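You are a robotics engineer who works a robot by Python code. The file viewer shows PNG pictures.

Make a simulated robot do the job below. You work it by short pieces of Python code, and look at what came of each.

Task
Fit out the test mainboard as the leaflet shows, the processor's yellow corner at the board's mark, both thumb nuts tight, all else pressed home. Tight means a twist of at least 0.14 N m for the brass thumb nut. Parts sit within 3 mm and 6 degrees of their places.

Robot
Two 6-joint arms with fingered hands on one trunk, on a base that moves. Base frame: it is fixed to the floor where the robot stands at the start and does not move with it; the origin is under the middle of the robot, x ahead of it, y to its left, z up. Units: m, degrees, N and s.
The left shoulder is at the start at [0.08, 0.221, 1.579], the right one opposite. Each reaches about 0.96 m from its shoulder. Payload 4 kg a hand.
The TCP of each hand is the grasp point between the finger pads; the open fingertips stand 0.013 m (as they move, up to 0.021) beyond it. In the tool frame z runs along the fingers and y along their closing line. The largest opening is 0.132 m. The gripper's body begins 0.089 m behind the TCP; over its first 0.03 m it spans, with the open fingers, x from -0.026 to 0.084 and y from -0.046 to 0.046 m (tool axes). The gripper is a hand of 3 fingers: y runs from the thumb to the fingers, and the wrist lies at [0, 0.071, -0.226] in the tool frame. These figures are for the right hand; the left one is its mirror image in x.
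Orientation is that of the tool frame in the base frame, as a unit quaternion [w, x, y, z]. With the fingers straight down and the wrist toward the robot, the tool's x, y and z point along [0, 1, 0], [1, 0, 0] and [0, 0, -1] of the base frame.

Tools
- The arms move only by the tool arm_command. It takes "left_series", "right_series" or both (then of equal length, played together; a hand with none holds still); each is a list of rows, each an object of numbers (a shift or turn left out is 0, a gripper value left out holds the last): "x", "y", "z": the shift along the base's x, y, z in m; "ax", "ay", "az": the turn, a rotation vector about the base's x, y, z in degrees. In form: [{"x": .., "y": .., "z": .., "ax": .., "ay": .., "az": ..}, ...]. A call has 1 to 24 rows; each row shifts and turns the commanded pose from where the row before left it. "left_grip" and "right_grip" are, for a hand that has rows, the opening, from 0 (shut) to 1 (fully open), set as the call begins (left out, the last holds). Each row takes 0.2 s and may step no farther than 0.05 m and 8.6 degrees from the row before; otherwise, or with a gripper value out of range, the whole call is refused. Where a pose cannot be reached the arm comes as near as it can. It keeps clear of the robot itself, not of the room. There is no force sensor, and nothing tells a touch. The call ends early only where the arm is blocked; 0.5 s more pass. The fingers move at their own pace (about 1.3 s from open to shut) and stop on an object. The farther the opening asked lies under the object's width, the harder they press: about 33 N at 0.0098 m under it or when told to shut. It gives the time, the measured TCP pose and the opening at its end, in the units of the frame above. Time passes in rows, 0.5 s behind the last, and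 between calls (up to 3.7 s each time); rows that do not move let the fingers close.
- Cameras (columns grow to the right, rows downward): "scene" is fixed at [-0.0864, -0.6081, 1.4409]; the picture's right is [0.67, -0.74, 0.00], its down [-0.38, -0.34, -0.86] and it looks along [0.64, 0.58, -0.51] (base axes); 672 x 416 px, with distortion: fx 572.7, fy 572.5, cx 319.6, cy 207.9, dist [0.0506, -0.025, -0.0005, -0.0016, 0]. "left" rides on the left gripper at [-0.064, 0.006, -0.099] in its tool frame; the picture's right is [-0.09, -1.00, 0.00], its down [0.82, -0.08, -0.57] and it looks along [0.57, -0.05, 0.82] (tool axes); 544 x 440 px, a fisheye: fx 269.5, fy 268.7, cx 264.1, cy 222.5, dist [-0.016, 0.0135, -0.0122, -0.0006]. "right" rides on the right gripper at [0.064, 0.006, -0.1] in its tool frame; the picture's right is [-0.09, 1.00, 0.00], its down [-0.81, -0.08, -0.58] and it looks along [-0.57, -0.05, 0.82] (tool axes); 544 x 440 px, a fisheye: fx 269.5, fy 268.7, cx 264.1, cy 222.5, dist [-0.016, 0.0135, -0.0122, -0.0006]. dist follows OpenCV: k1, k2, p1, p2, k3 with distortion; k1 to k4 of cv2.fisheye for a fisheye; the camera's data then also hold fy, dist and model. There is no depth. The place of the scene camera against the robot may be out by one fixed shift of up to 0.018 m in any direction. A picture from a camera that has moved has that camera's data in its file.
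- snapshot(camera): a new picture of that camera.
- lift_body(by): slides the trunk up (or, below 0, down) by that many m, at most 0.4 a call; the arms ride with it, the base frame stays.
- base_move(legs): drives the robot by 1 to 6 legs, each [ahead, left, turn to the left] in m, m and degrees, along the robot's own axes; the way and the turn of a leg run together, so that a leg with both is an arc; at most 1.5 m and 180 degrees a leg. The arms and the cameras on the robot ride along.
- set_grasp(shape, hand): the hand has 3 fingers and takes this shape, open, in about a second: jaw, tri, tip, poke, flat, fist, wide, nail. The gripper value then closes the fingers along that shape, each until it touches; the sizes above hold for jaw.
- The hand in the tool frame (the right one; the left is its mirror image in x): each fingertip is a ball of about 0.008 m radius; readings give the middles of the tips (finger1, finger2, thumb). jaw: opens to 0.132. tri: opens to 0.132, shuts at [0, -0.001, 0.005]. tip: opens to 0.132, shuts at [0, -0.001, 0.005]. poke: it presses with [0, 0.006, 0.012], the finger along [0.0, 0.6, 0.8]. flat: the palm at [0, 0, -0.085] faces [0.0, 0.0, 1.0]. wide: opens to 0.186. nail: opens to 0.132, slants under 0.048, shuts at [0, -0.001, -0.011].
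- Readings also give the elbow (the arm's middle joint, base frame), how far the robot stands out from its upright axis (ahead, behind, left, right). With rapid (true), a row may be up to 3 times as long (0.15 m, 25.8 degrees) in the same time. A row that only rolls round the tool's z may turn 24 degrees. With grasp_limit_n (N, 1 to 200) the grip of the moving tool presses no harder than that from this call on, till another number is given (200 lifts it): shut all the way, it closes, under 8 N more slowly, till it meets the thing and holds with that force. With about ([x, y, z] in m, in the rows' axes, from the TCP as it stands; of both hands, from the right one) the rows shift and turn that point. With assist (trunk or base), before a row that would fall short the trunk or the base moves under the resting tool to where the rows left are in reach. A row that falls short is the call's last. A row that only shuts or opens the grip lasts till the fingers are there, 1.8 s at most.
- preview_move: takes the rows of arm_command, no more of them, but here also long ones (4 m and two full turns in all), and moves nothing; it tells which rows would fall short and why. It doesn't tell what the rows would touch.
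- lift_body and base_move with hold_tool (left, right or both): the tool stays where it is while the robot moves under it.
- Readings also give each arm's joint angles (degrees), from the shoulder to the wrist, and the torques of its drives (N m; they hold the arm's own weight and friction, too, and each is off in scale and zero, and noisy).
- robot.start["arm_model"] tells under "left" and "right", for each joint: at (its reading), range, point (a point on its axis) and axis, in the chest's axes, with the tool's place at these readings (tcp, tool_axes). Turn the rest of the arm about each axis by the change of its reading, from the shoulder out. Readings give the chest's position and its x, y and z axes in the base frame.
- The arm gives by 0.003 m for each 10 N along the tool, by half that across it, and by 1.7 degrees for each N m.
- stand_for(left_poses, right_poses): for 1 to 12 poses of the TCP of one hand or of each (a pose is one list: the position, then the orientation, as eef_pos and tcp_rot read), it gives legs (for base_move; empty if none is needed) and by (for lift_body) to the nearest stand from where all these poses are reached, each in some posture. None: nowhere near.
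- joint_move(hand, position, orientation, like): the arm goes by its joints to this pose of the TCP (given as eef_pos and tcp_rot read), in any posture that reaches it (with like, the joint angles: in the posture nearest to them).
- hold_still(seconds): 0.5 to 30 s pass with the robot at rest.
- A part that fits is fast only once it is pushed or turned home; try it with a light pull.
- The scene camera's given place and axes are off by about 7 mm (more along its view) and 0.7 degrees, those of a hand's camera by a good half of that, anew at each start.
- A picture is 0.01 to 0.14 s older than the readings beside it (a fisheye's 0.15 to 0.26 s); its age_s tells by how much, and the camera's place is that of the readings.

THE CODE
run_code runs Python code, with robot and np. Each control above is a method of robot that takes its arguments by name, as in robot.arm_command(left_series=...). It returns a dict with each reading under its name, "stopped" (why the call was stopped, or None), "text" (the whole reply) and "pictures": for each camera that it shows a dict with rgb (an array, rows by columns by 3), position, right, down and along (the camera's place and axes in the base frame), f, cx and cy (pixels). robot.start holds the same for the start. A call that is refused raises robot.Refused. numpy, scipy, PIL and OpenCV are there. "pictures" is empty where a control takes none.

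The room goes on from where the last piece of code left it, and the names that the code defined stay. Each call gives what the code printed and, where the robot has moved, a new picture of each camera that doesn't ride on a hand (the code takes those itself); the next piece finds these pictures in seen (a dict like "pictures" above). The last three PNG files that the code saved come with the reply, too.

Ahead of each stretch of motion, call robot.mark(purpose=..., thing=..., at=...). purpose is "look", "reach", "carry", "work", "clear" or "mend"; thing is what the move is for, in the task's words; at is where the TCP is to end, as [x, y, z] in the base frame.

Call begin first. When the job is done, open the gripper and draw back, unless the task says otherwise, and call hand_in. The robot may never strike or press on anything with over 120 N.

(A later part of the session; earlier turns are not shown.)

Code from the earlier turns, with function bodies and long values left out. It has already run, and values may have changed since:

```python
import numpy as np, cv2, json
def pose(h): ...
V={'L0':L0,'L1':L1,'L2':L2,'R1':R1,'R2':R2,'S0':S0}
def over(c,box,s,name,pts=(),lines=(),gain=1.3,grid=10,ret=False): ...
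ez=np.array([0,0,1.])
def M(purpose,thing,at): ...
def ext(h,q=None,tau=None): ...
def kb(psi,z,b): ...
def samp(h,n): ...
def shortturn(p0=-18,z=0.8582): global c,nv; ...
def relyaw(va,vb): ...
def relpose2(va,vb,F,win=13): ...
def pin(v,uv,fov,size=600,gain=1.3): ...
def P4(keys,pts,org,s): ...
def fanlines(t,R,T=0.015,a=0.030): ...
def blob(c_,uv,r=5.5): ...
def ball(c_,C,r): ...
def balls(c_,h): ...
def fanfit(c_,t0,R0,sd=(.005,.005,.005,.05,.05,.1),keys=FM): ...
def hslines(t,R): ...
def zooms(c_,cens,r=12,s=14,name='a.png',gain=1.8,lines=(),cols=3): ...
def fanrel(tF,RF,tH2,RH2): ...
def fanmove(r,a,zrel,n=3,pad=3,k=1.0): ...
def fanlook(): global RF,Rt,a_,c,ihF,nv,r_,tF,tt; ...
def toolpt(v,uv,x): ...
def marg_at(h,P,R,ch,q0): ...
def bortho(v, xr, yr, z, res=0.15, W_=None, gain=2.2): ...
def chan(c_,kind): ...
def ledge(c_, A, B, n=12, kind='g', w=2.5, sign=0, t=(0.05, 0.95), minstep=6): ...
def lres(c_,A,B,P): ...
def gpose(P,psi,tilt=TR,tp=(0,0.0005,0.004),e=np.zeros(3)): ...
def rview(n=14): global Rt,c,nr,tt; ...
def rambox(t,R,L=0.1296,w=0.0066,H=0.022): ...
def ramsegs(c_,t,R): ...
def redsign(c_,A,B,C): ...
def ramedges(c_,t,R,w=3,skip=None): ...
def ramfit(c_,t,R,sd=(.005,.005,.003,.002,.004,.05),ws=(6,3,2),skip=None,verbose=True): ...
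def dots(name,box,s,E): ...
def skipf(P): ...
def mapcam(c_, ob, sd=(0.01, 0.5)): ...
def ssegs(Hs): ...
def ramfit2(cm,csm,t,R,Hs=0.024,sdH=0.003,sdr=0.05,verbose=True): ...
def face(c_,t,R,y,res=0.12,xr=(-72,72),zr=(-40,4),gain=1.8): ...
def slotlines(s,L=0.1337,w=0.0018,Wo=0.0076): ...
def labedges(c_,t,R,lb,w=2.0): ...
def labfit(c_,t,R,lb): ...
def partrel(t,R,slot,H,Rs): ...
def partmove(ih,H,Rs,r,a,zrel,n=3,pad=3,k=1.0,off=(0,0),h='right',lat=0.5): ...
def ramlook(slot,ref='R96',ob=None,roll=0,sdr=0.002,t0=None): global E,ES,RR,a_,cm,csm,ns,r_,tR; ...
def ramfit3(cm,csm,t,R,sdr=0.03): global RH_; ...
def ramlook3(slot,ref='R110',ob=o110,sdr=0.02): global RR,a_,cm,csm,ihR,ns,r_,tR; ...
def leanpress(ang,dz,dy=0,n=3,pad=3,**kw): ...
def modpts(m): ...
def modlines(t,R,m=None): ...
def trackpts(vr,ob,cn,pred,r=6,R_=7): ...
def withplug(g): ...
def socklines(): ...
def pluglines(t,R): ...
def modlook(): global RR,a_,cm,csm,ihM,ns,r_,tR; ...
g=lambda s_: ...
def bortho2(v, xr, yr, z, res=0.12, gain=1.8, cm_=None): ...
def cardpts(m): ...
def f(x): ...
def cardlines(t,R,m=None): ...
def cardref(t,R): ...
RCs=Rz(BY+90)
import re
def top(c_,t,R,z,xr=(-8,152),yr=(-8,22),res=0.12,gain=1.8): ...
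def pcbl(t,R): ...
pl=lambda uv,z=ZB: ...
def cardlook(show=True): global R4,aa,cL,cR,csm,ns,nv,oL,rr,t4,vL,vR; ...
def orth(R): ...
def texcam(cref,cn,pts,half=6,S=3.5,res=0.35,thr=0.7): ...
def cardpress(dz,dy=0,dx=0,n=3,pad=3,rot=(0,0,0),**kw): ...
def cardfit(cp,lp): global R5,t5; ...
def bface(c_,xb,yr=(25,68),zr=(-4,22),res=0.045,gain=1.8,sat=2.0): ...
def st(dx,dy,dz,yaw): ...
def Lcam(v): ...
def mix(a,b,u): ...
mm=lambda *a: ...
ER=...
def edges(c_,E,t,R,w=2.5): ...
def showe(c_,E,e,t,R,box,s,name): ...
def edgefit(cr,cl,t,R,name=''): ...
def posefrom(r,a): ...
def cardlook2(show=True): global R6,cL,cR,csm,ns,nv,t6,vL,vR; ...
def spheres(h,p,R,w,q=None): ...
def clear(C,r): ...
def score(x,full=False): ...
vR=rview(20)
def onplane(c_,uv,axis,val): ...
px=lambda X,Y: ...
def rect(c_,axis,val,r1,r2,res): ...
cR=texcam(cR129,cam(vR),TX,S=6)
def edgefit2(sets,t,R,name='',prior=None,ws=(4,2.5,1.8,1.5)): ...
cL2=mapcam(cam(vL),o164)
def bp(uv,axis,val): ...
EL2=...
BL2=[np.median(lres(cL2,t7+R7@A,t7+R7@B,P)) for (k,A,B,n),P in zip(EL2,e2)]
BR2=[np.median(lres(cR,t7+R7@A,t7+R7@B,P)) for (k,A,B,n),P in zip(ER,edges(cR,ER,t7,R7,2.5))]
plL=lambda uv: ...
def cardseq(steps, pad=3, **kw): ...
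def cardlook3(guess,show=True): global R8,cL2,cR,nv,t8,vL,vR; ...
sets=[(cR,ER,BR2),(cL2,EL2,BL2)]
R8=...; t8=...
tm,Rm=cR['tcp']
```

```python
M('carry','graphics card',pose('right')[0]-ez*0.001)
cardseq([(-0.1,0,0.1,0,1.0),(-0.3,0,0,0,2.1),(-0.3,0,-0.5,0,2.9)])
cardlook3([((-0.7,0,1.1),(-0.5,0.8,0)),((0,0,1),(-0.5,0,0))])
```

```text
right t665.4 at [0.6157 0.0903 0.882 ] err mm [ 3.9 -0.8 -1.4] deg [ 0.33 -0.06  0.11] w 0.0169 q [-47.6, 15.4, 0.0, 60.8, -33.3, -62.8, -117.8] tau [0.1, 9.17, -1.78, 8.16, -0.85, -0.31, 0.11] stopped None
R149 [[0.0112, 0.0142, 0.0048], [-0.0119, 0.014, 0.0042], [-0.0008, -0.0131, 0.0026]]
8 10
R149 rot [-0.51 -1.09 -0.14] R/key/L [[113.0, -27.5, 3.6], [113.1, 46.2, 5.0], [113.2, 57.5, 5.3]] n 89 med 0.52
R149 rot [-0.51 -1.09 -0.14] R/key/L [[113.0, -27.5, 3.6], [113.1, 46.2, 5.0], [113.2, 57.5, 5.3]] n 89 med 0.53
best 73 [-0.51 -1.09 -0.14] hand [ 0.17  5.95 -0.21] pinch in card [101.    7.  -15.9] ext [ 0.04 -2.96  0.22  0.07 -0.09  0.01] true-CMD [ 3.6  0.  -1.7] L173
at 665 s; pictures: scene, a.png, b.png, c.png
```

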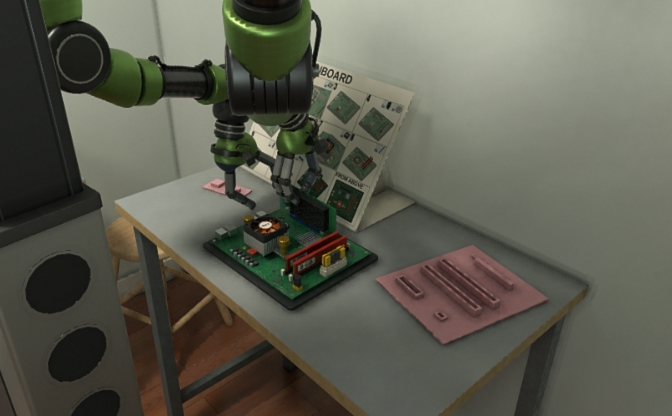

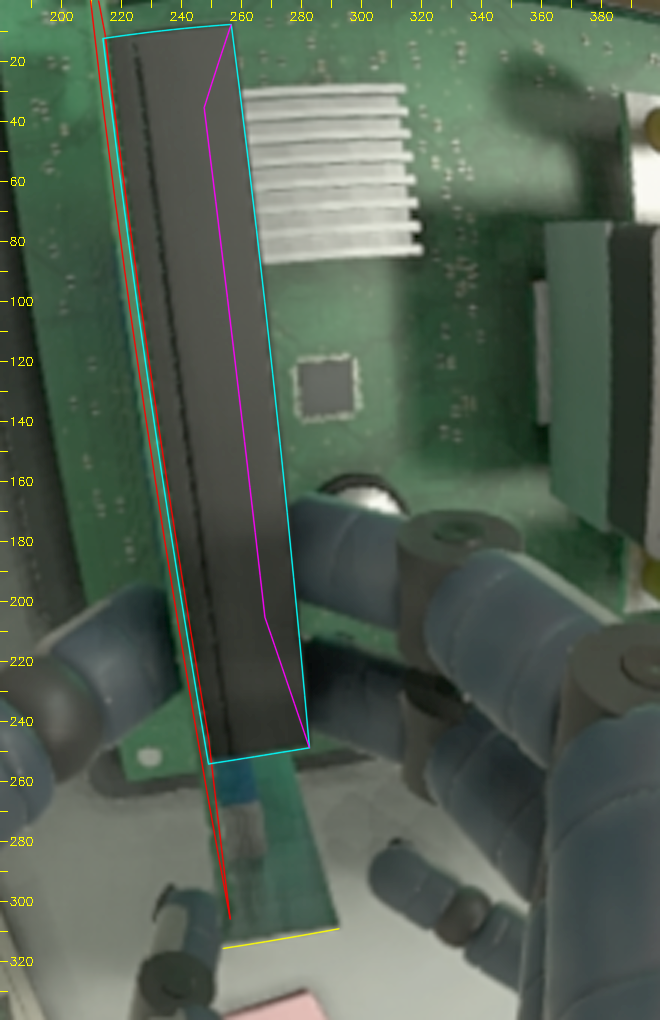

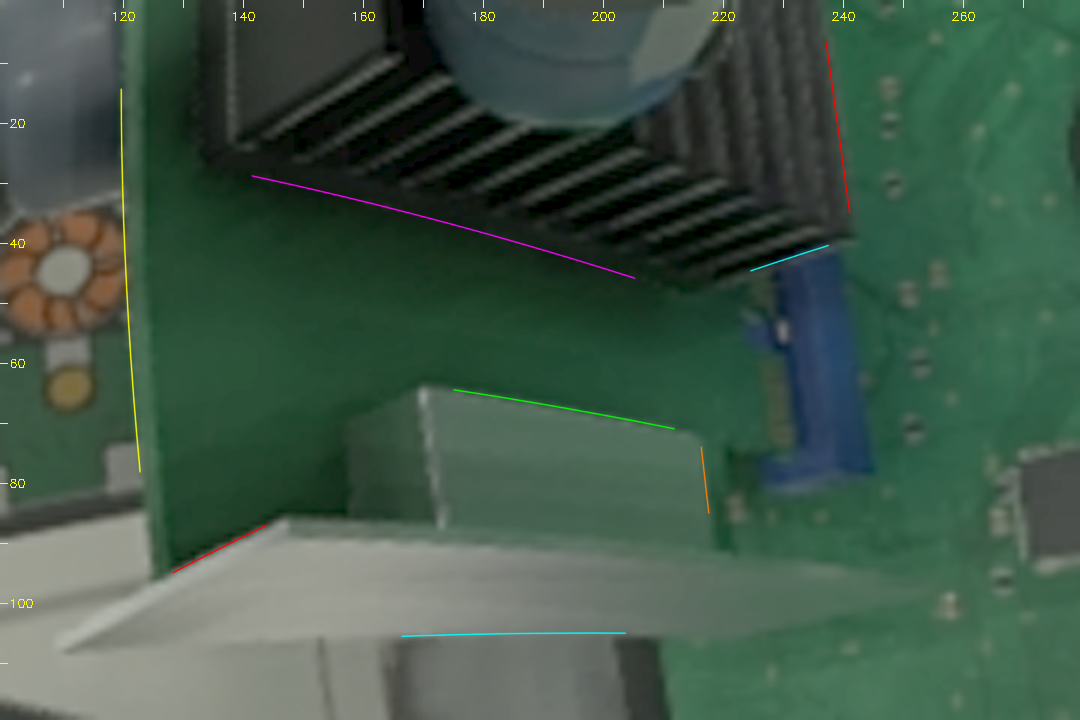

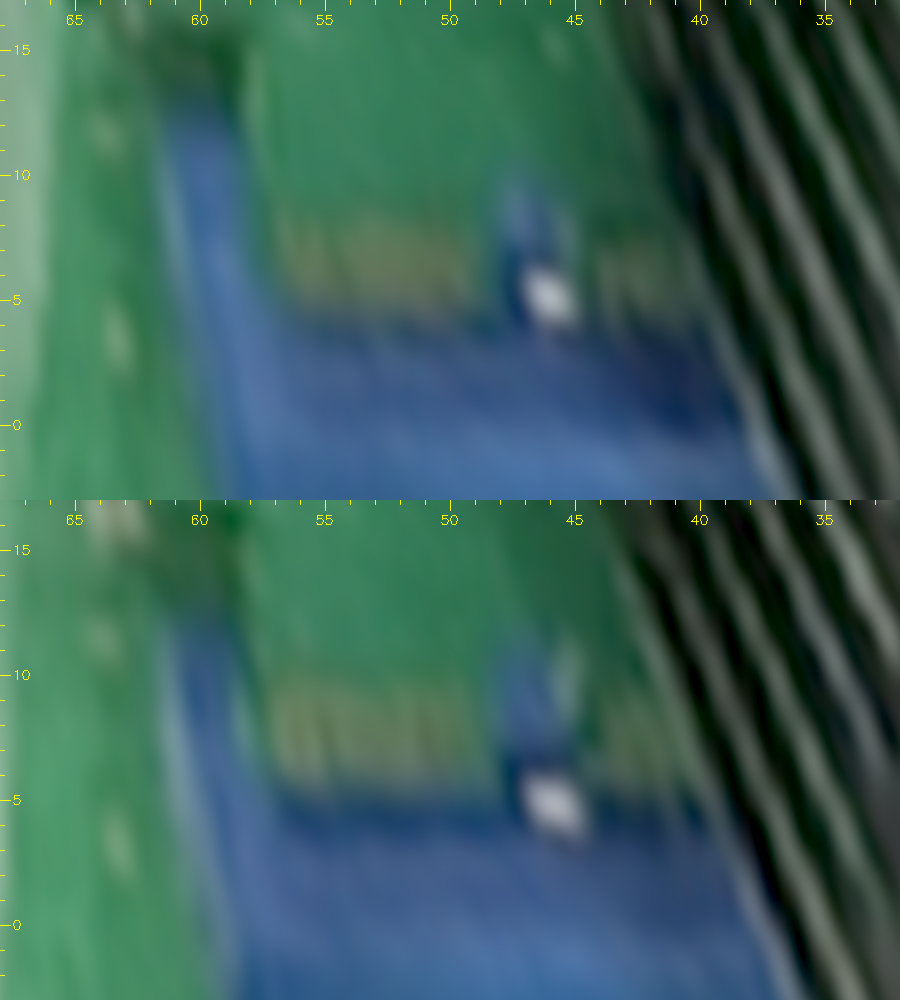

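```python
M('carry','graphics card',pose('right')[0]-RCs[:,0]*0.002)
cardseq([(-0.6,0,0.5,0,0.2),(-1.3,0,0.6,0,0.5),(-1.8,0,0.6,0,0.7)])
cardlook3([((-0.9,0,0.6),(-0.5,-0.7,0)),((0,0,0.3),(-0.5,-2,0))])
```

```text
right t666.7 at [0.614  0.0879 0.8817] err mm [ 2.3 -1.5 -2.3] deg [0.31 0.16 0.14] w 0.0169 q [-47.6, 15.4, 0.0, 60.9, -33.5, -63.3, -118.0] tau [-1.1, 8.88, -2.27, 8.87, -0.96, -0.53, 0.2] stopped None
R150 [[0.0112, 0.0142, 0.0048], [-0.0119, 0.014, 0.0042], [-0.0008, -0.0131, 0.0026]]
8 10
R150 rot [-0.44 -0.54 -0.13] R/key/L [[113.0, -29.9, 4.7], [113.1, 43.8, 5.4], [113.2, 55.1, 5.5]] n 90 med 0.62
R150 rot [-0.44 -0.54 -0.13] R/key/L [[113.0, -29.9, 4.7], [113.1, 43.8, 5.4], [113.2, 55.1, 5.5]] n 90 med 0.63
best 74 [-0.44 -0.54 -0.13] hand [ 0.21  6.47 -0.22] pinch in card [100.8   7.  -15.9] ext [-2.57 -2.78  2.65 -0.02 -0.5  -0.07] true-CMD [ 3.6 -0.3 -1.8] L174
at 667 s; pictures: scene, a.png, b.png, c.png
```

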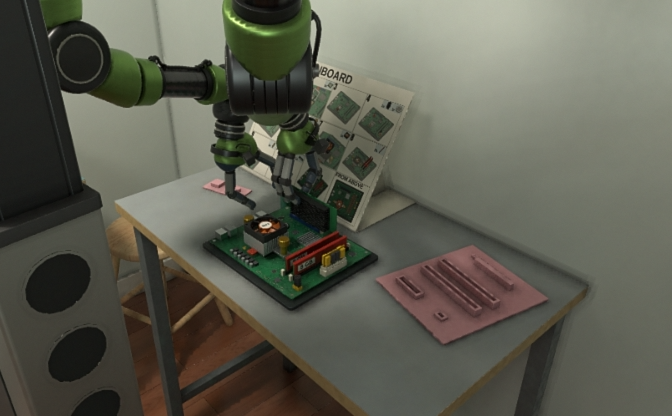

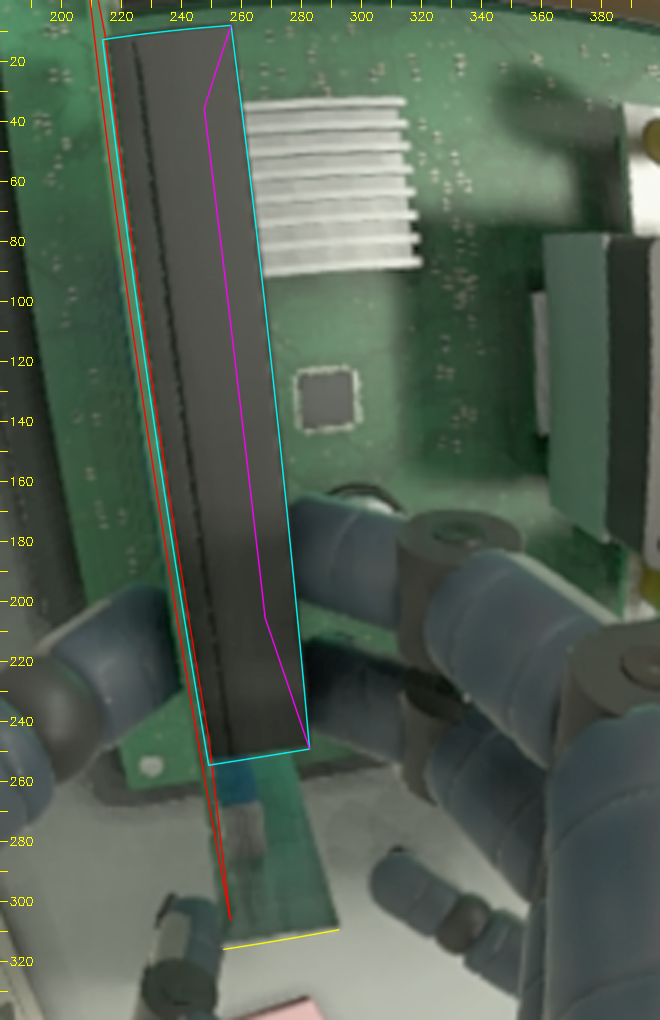

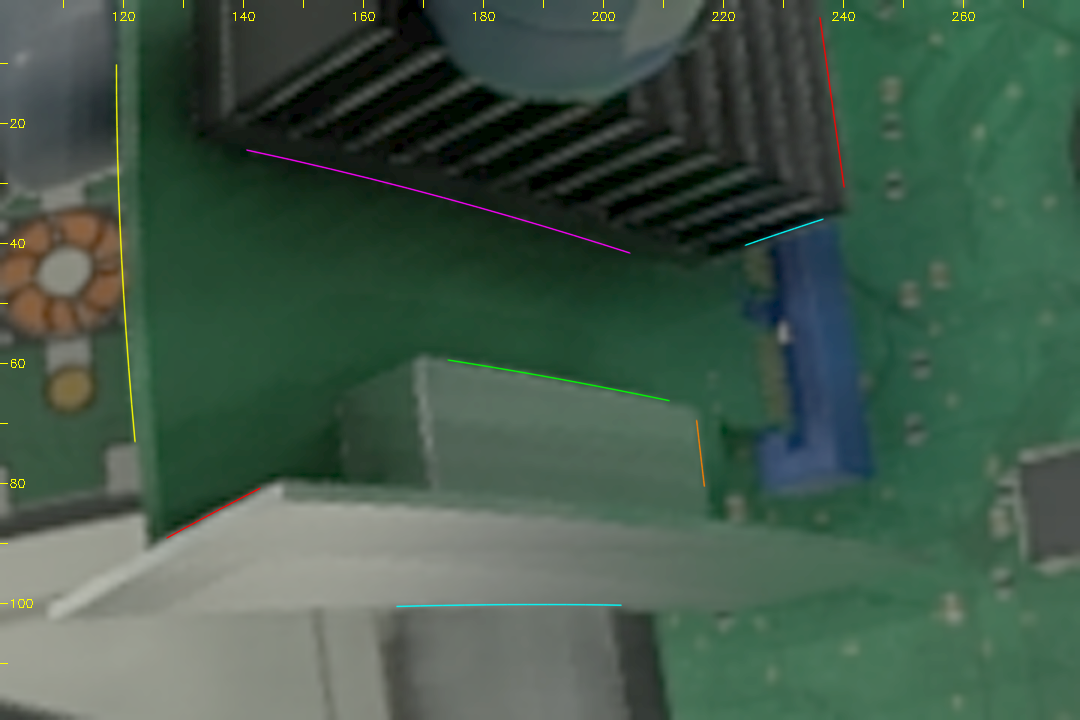

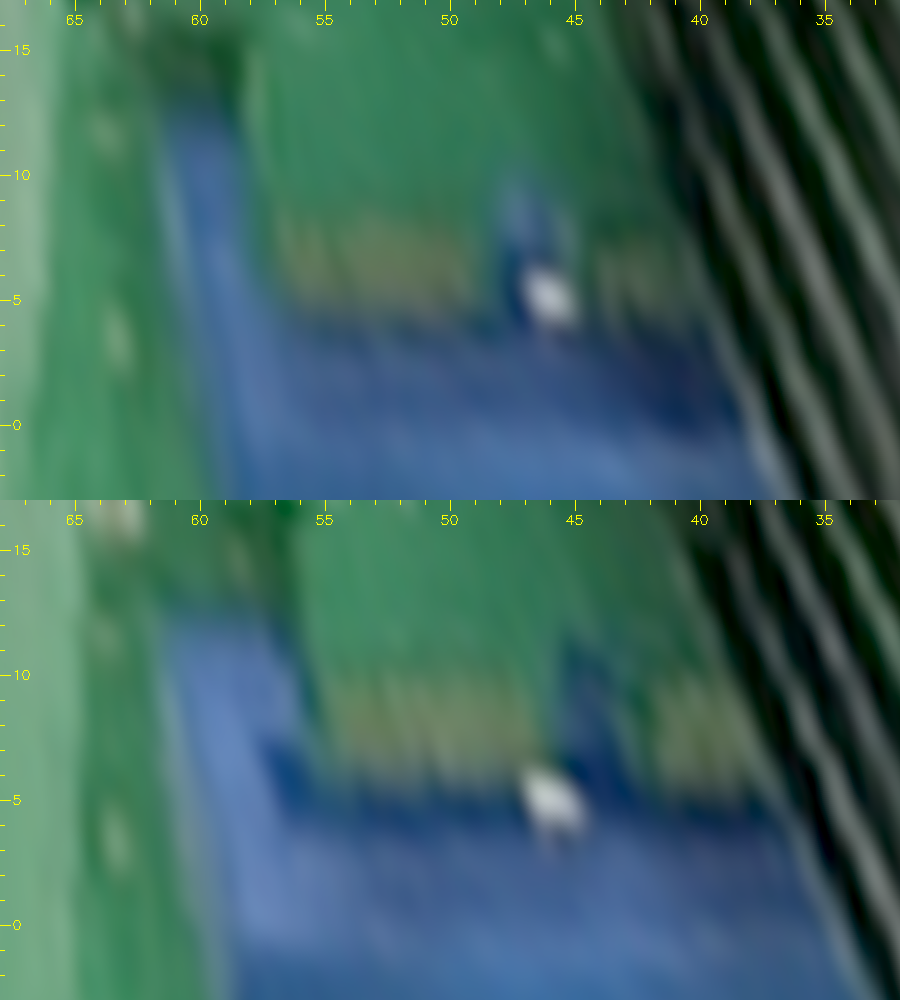

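```python
M('carry','graphics card',pose('right')[0]+RCs[:,0]*0.0013)
cardseq([(0.7,0,0,0,0.25),(1.35,0,-0.1,0,0.5)])
cardlook3([((-0.5,0,0.6),(-0.5,0,0)),((0,0,0.3),(-0.5,-0.5,0))])
```

```text
right t667.8 at [0.6157 0.0903 0.8831] err mm [ 3.9 -0.5 -0.8] deg [0.23 0.05 0.02] w 0.0168 q [-47.9, 16.0, 0.0, 60.1, -33.9, -63.7, -117.8] tau [-1.07, 10.35, -2.13, 8.75, -0.55, -0.15, 0.22] stopped None
R151 [[0.0112, 0.0142, 0.0048], [-0.0119, 0.014, 0.0042], [-0.0008, -0.0131, 0.0026]]
8 10
R151 rot [-0.8   0.43 -0.2 ] R/key/L [[112.6, -30.2, 5.7], [112.9, 43.5, 5.2], [112.9, 54.8, 5.1]] n 88 med 0.63
R151 rot [-0.8   0.43 -0.2 ] R/key/L [[112.6, -30.2, 5.7], [112.9, 43.5, 5.2], [112.9, 54.8, 5.1]] n 88 med 0.62
best 74 [-0.8   0.43 -0.2 ] hand [ 0.12  7.22 -0.27] pinch in card [101.1   7.  -16. ] ext [-1.23 -1.06  1.61  0.01 -0.15  0.03] true-CMD [ 3.  -0.8 -1.7] L175
at 668 s; pictures: scene, a.png, b.png, c.png
```

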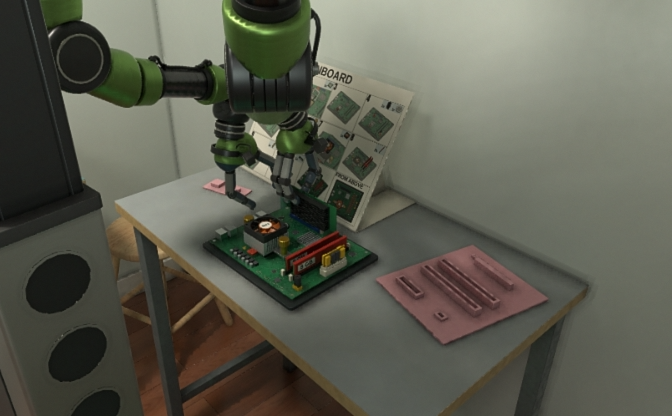

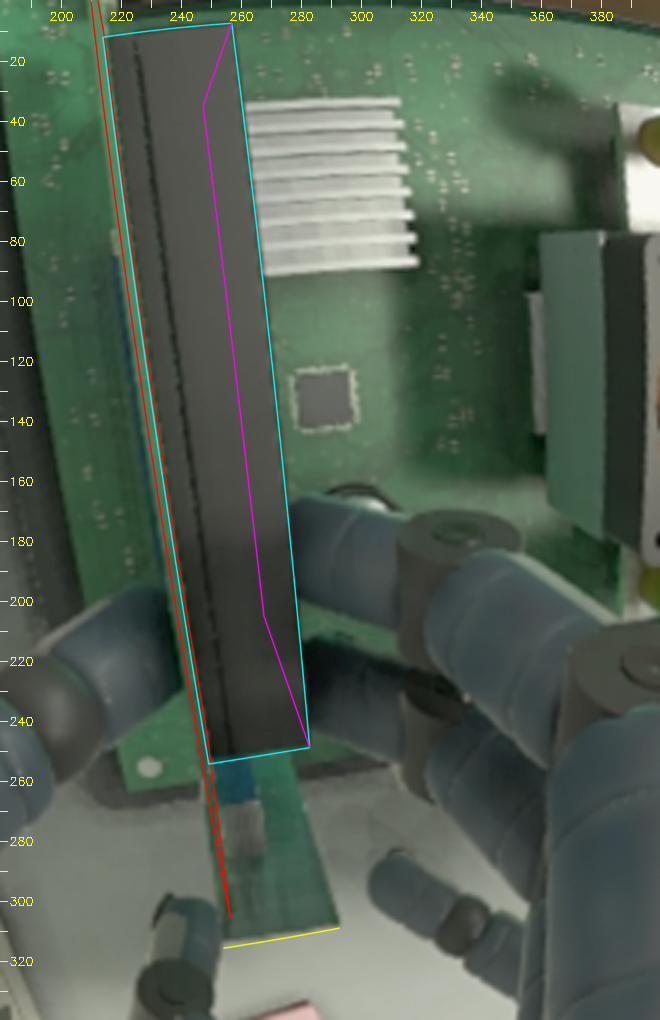

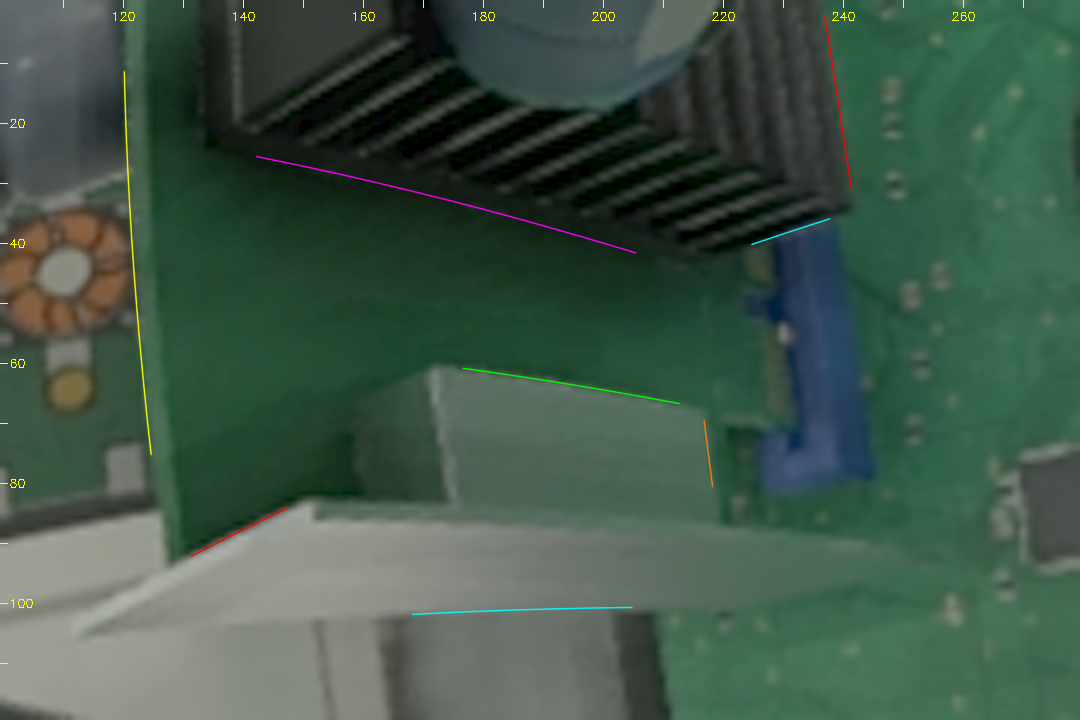

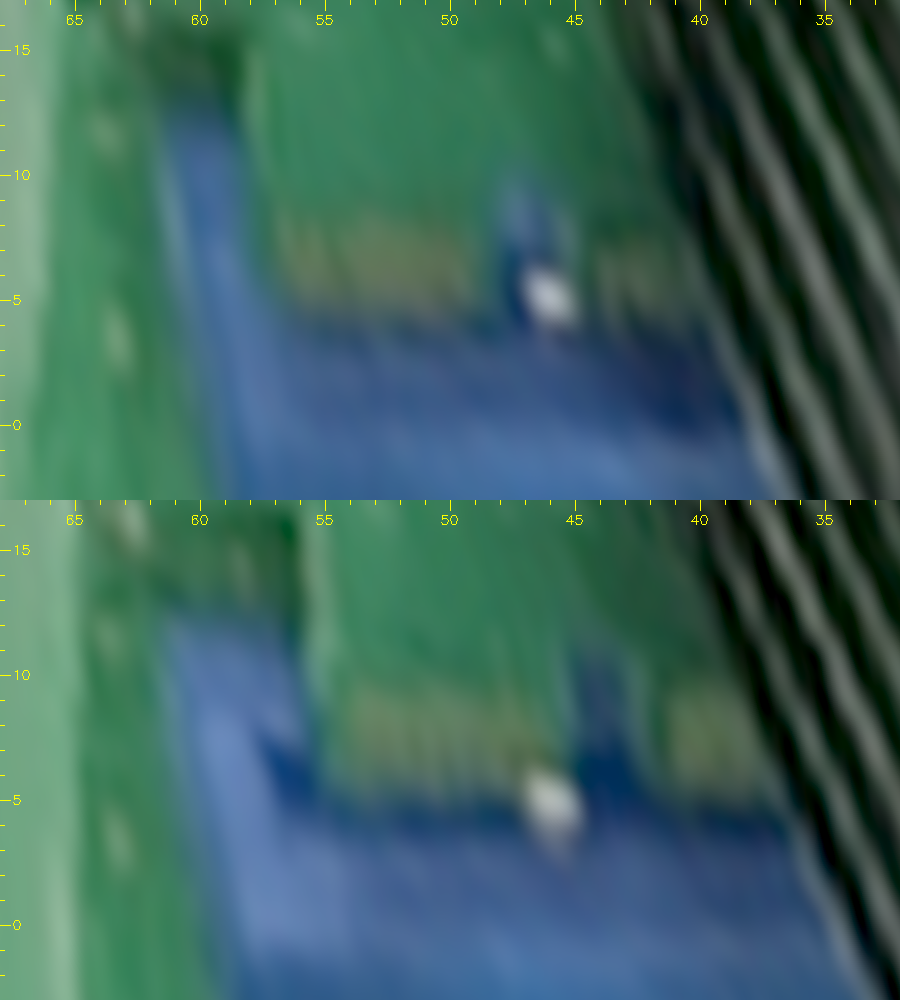

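```python
M('carry','graphics card',pose('right')[0]+RCs[:,0]*0.0013)
cardseq([(0.7,0,0),(1.4,-0.1,0)])
cardlook3([((-0.5,0,0.8),(-0.7,0.4,0)),((-1.2,0,0.8),(-0.7,0.4,0))])
```

```text
right t668.9 at [0.615  0.0907 0.8832] err mm [ 3.  -1.5 -0.7] deg [0.23 0.05 0.02] w 0.0168 q [-48.1, 16.1, 0.0, 60.0, -34.0, -63.8, -117.6] tau [-0.74, 10.29, -2.56, 7.68, -0.28, -0.04, 0.32] stopped None
R152 [[0.0112, 0.0142, 0.0048], [-0.0119, 0.014, 0.0042], [-0.0008, -0.0131, 0.0026]]
7 10
R152 rot [-1.03  1.39 -0.22] R/key/L [[112.5, -30.3, 7.0], [112.8, 43.4, 5.2], [112.8, 54.7, 5.0]] n 86 med 0.57
R152 rot [-1.04  1.39 -0.22] R/key/L [[112.5, -30.3, 7.0], [112.8, 43.4, 5.2], [112.8, 54.6, 5.0]] n 86 med 0.56
best 62 [-1.03  1.39 -0.22] hand [ 0.14  7.16 -0.29] pinch in card [101.    7.  -15.9] ext [-0.03 -0.29 -1.42 -0.02  0.08 -0.03] true-CMD [ 2.5 -1.4 -1.3] L176
at 669 s; pictures: scene, a.png, b.png, c.png
```

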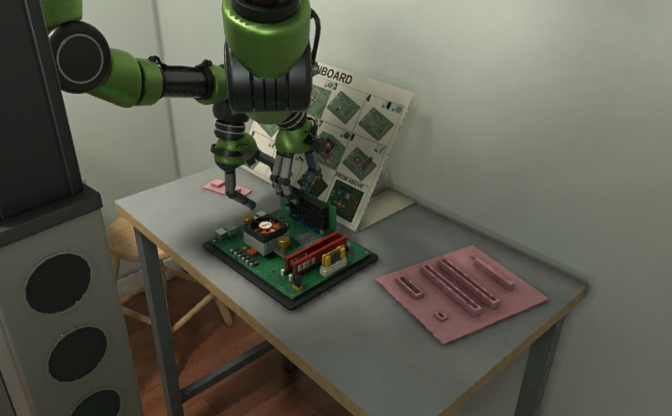

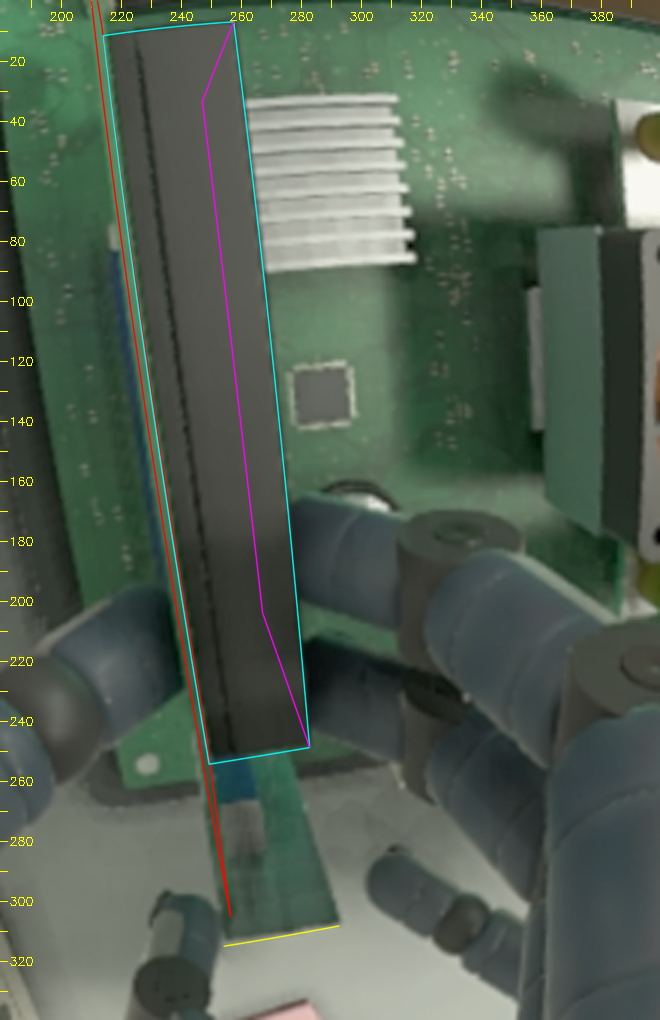

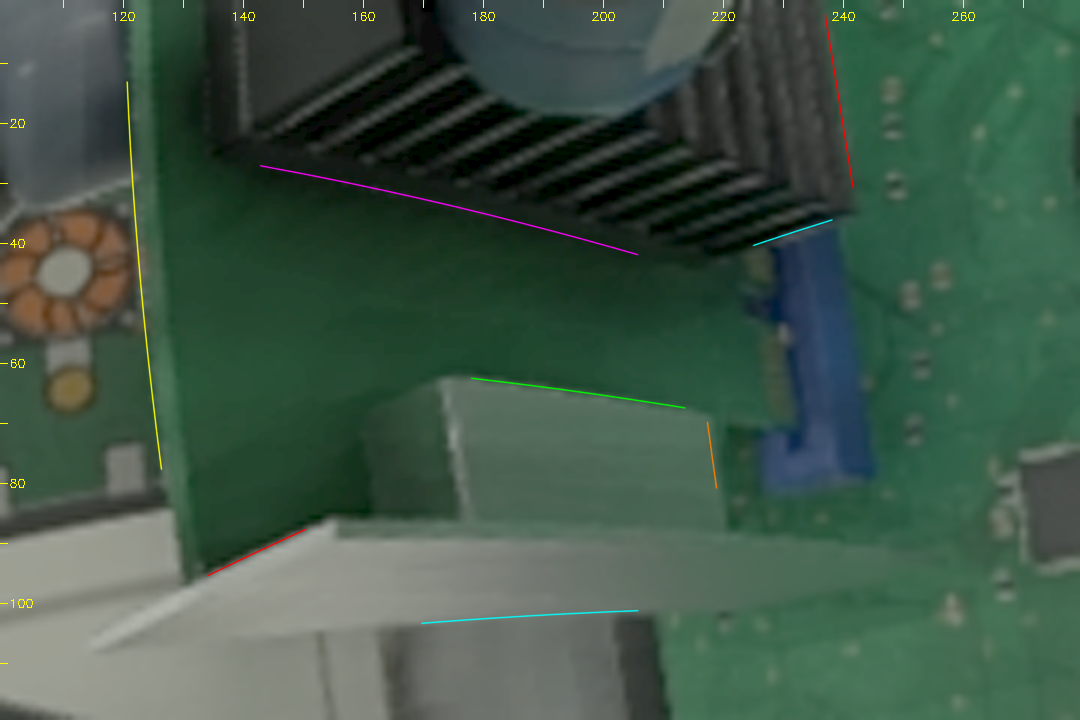

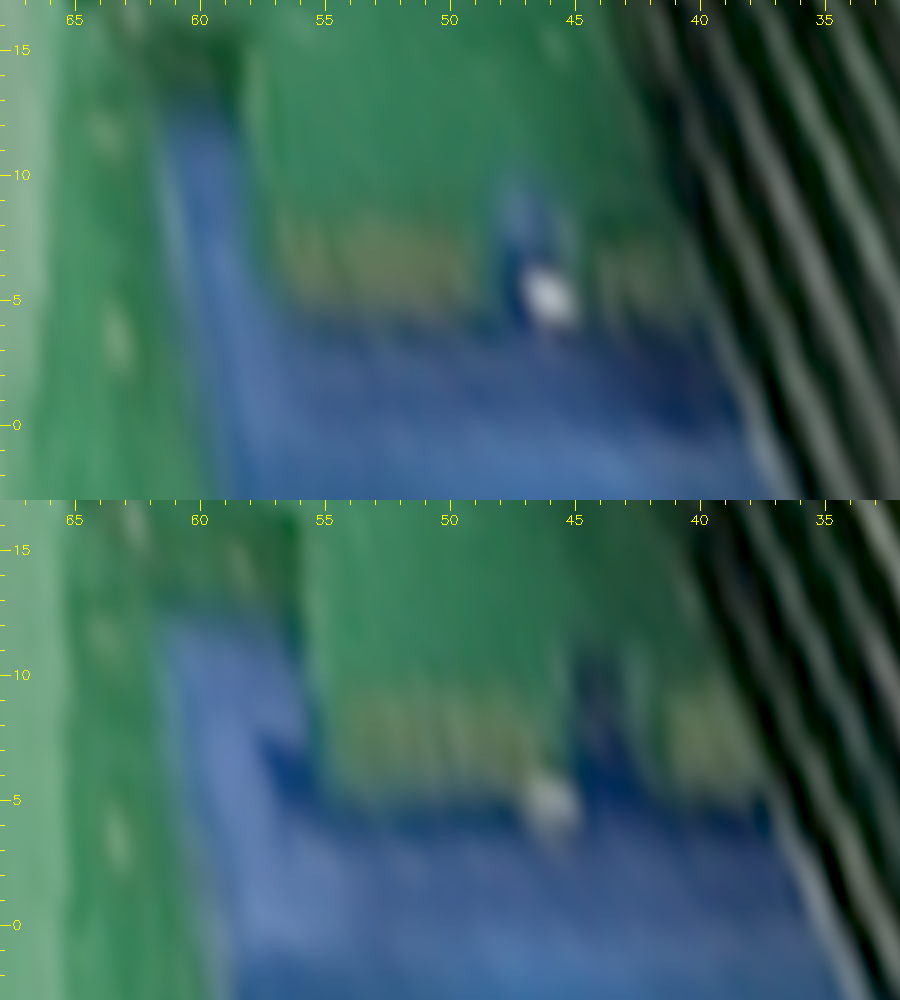

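```python
M('carry','graphics card',pose('right')[0]+ez*0.0007)
cardseq([(0,0,0.4),(-0.1,0,0.8)])
cardlook3([((-0.5,0,0.8),(-0.8,0.3,0)),((-1.5,0,1.2),(-0.8,1.2,0))])
```

```text
right t670.0 at [0.6152 0.0908 0.8833] err mm [ 3.2 -1.3 -1.4] deg [0.23 0.05 0.02] w 0.0168 q [-48.0, 16.1, 0.0, 60.0, -33.9, -63.8, -117.7] tau [-1.03, 10.51, -2.53, 8.52, -0.39, 0.03, 0.35] stopped None
R153 [[0.0112, 0.0142, 0.0048], [-0.0119, 0.014, 0.0042], [-0.0008, -0.0131, 0.0026]]
7 10
R153 rot [-1.07  1.51 -0.15] R/key/L [[112.7, -30.3, 7.2], [112.9, 43.4, 5.3], [112.9, 54.7, 5.0]] n 83 med 0.76
R153 rot [-1.06  1.51 -0.16] R/key/L [[112.7, -30.3, 7.2], [112.9, 43.4, 5.3], [112.9, 54.7, 5.0]] n 83 med 0.75
best 67 [-1.06  1.51 -0.16] hand [ 0.12  7.23 -0.25] pinch in card [101.   7. -16.] ext [-0.56 -0.26  0.14  0.03 -0.08 -0.01] true-CMD [ 2.6 -1.2 -2.2] L177
at 670 s; pictures: scene, a.png, b.png, c.png
```

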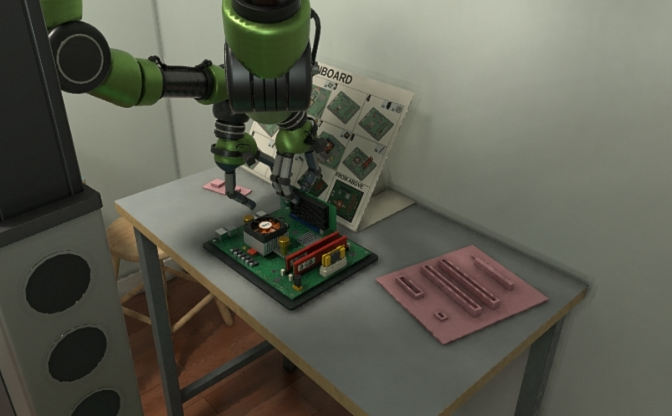

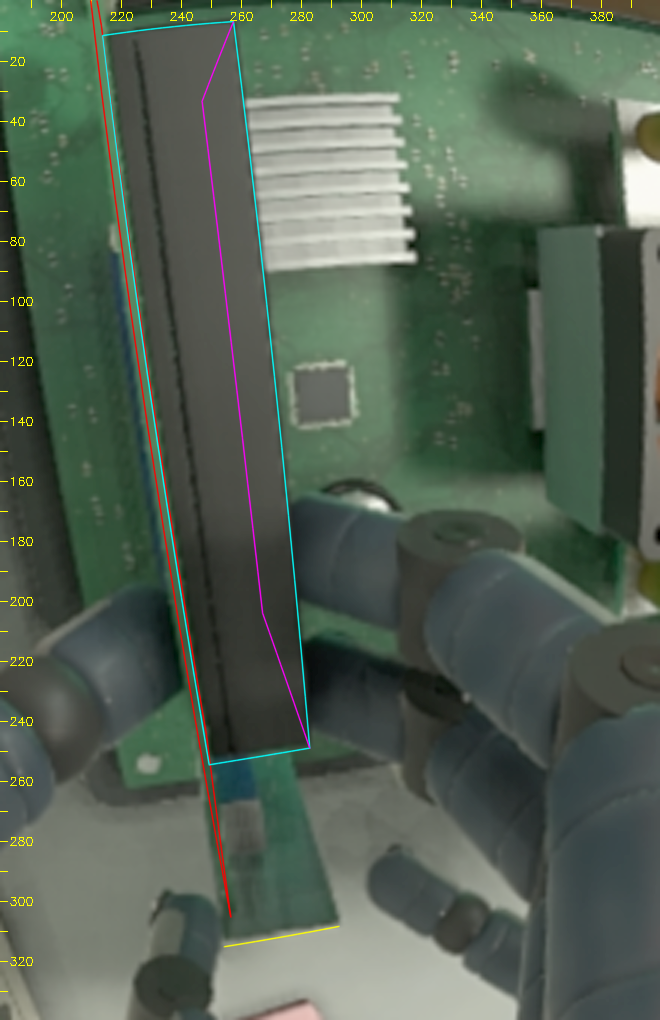

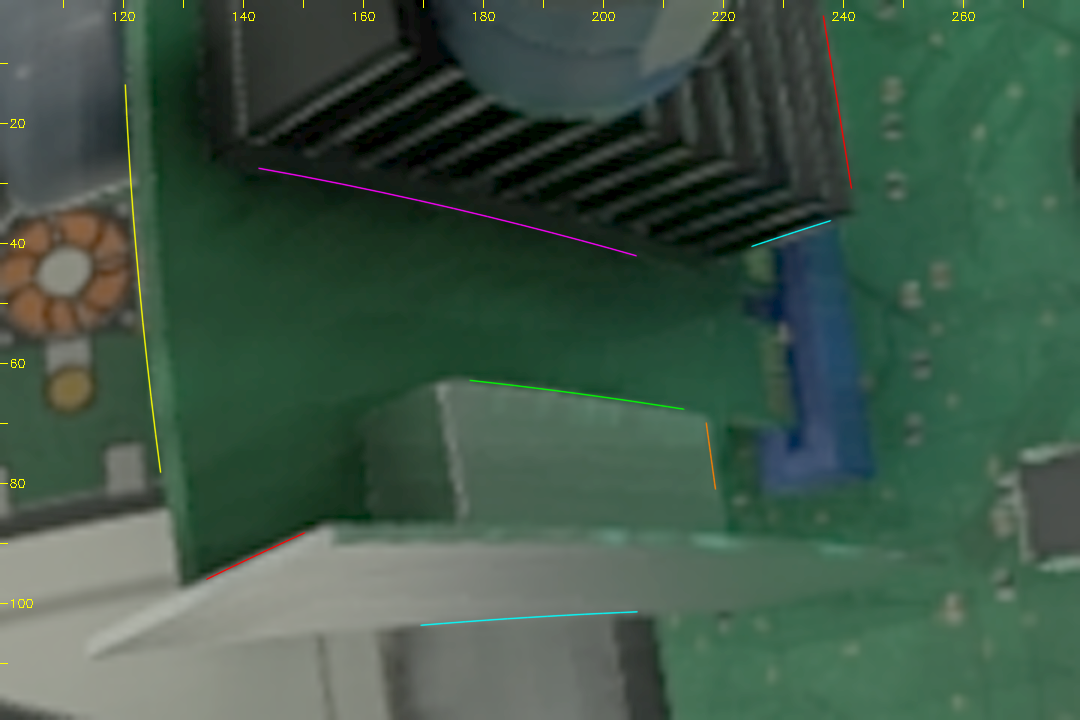

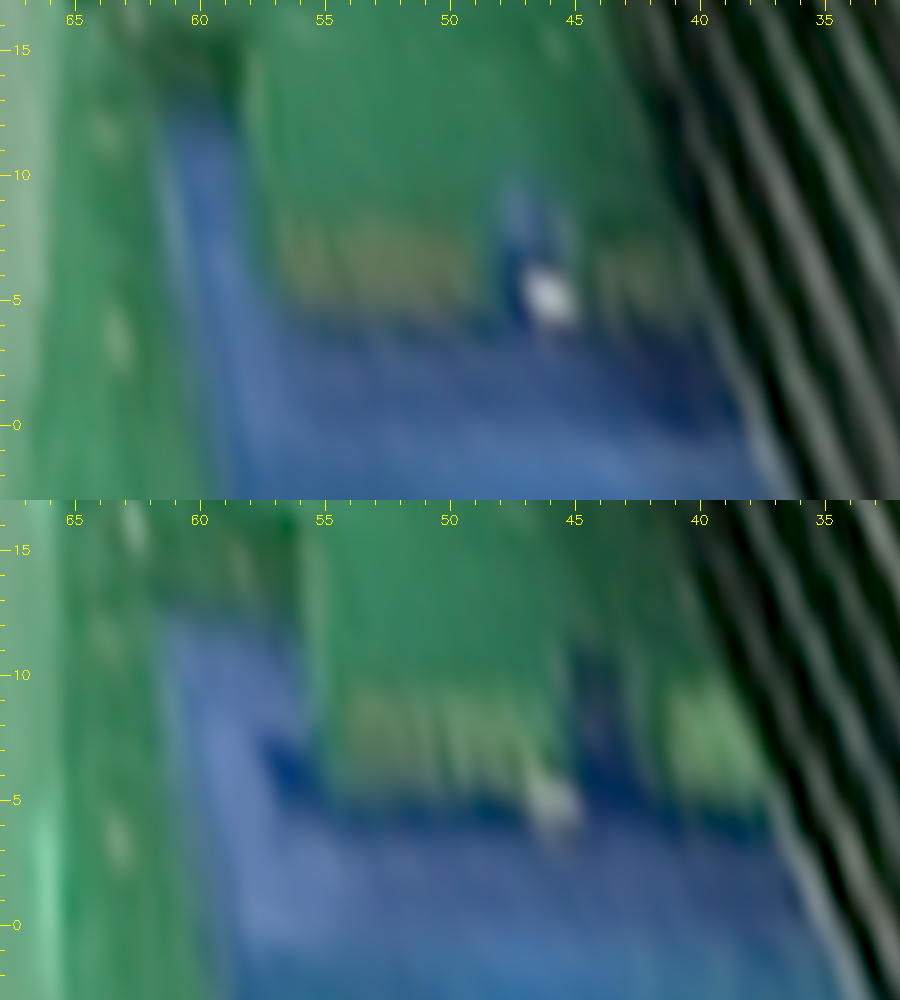

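```python
M('carry','graphics card',pose('right')[0]+ez*0.001)
cardseq([(0,0,0.5),(-0.1,0,1.0)])
cardlook3([((-0.5,0,1.6),(-0.8,0.3,0)),((-1.5,0,1.6),(-0.8,1.2,0))])
```

```text
right t671.1 at [0.6147 0.0912 0.8849] err mm [ 2.7 -0.8 -0.8] deg [0.31 0.14 0.09] w 0.0168 q [-48.0, 16.1, 0.0, 60.2, -33.8, -63.9, -117.8] tau [-1.06, 10.48, -2.75, 9.28, -0.53, -0.03, 0.27] stopped None
R154 [[0.0112, 0.0142, 0.0048], [-0.0119, 0.014, 0.0042], [-0.0008, -0.0131, 0.0026]]
7 10
R154 rot [-0.77  1.71  0.02] R/key/L [[113.0, -30.4, 8.1], [113.0, 43.3, 5.9], [113.0, 54.6, 5.5]] n 89 med 0.59
R154 rot [-0.77  1.71  0.02] R/key/L [[113.0, -30.4, 8.1], [113.0, 43.3, 5.9], [113.0, 54.6, 5.5]] n 89 med 0.58
best 69 [-0.77  1.71  0.02] hand [ 0.28  7.13 -0.28] pinch in card [101.    6.9 -15.7] ext [-1.22 -0.99  2.12  0.1  -0.18  0.04] true-CMD [ 3.1 -1.1 -2.2] L178
at 671 s; pictures: scene, a.png, b.png, c.png
```

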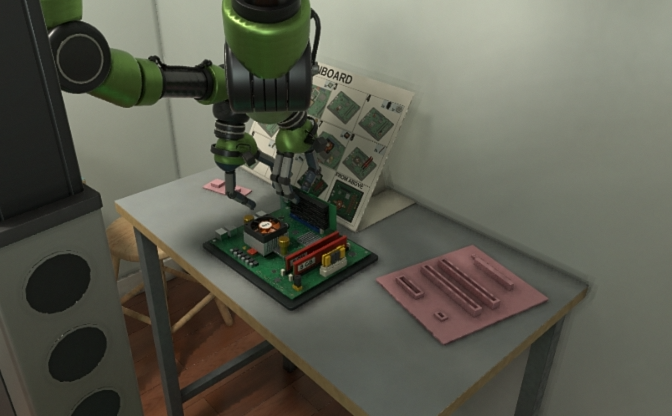

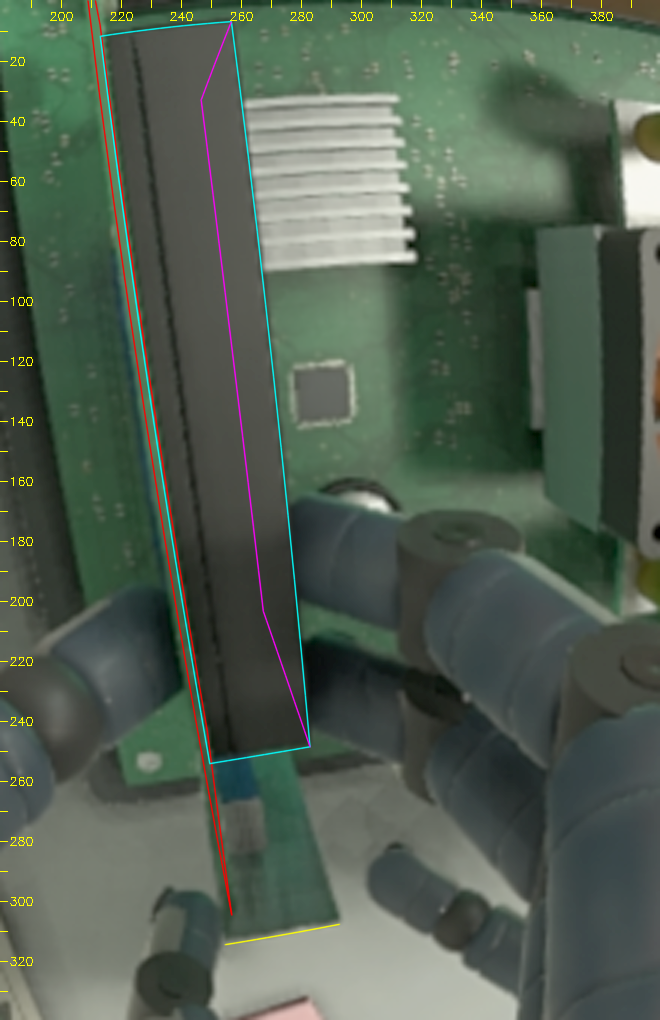

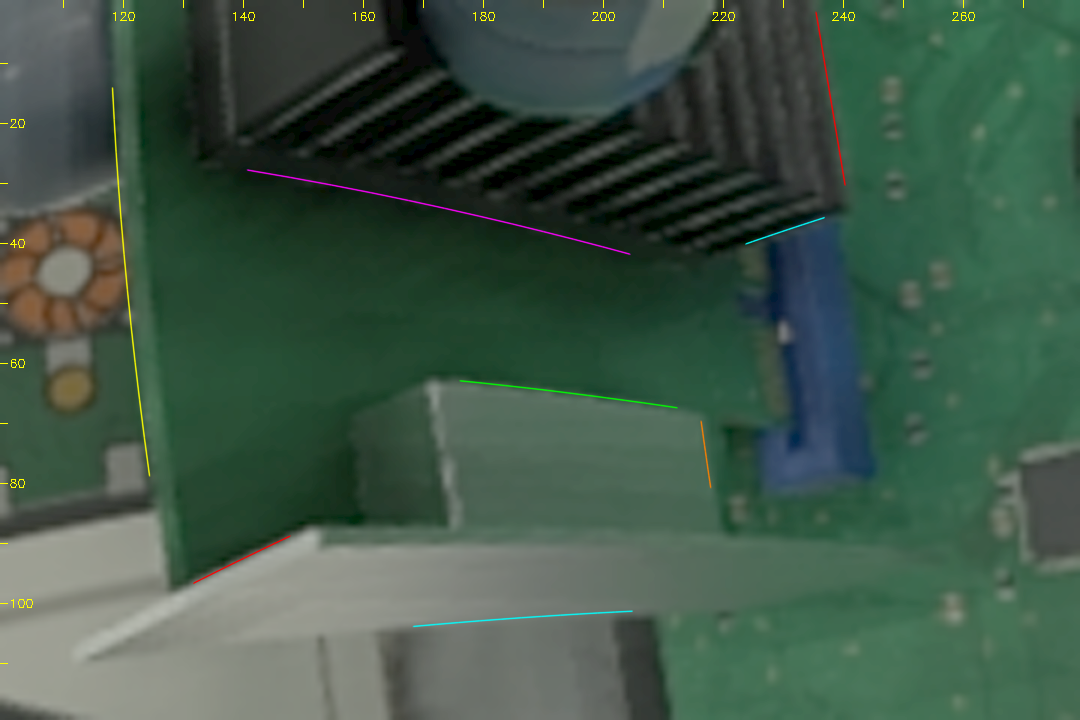

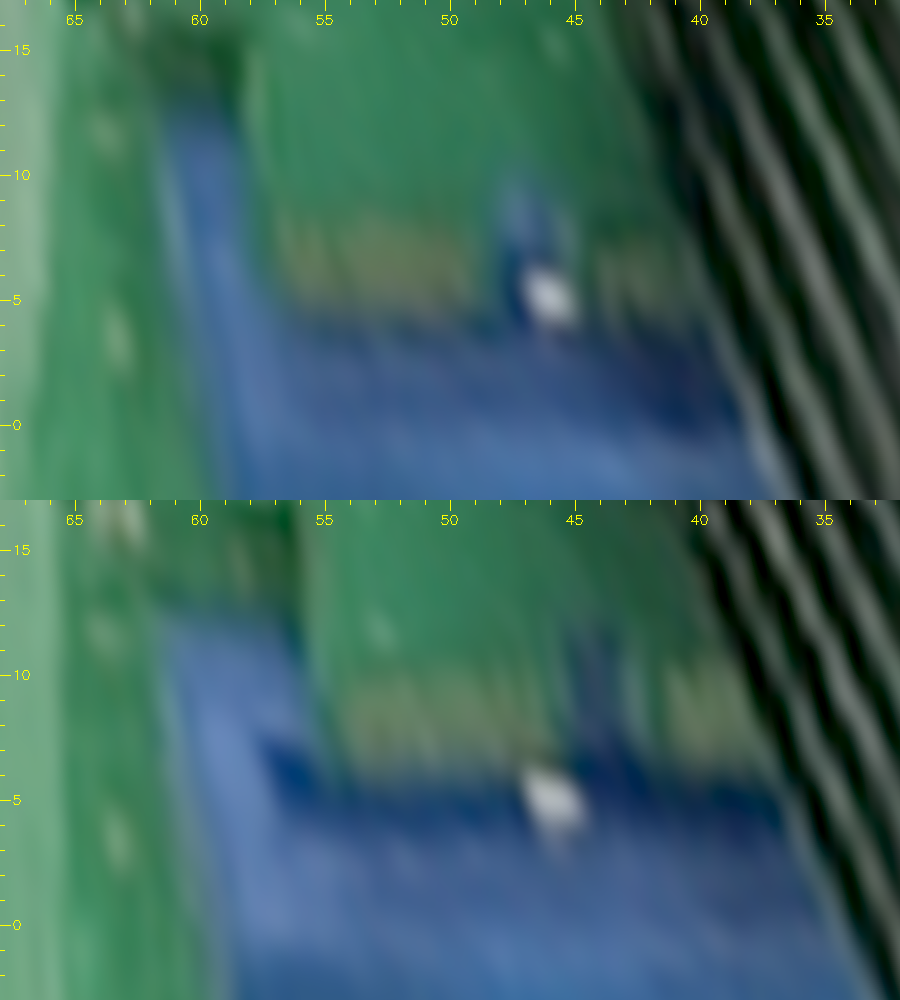

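```python
M('carry','graphics card',pose('right')[0]-ez*0.0006)
cardseq([(0,0,0,0,-1.0),(-0.1,0,-0.6,0,-1.8),(-0.1,0,-1.3,0,-1.9)])
cardlook3([((-0.5,0,1.3),(-0.8,0,0)),((0.3,0,1.3),(-0.8,0,0))])
```

```text
right t672.4 at [0.6157 0.0904 0.8813] err mm [ 3.7 -1.3 -3.1] deg [-0.12  0.22  0.01] w 0.016 q [-47.4, 15.2, 0.0, 61.2, -32.8, -62.7, -118.1] tau [-0.43, 10.78, -1.86, 9.45, -0.37, 0.02, 0.3] stopped None
R155 [[0.0112, 0.0142, 0.0048], [-0.0116, 0.0153, 0.0048], [-0.0007, -0.0129, 0.0006]]
7 10
R155 rot [-3.14  1.39  0.66] R/key/L [[116.1, -30.1, 6.9], [115.3, 43.6, 5.1], [115.2, 54.9, 4.8]] n 79 med 0.53
R155 rot [-3.14  1.39  0.66] R/key/L [[116.1, -30.1, 6.9], [115.3, 43.6, 5.1], [115.2, 54.9, 4.8]] n 79 med 0.54
best 67 [-3.14  1.39  0.66] hand [ 0.24  5.62 -0.19] pinch in card [101.    6.8 -16. ] ext [-0.47 -1.24  2.54  0.22  0.04  0.01] true-CMD [ 3.6 -1.1 -2.4] L179
at 672 s; pictures: scene, a.png, b.png, c.png
```

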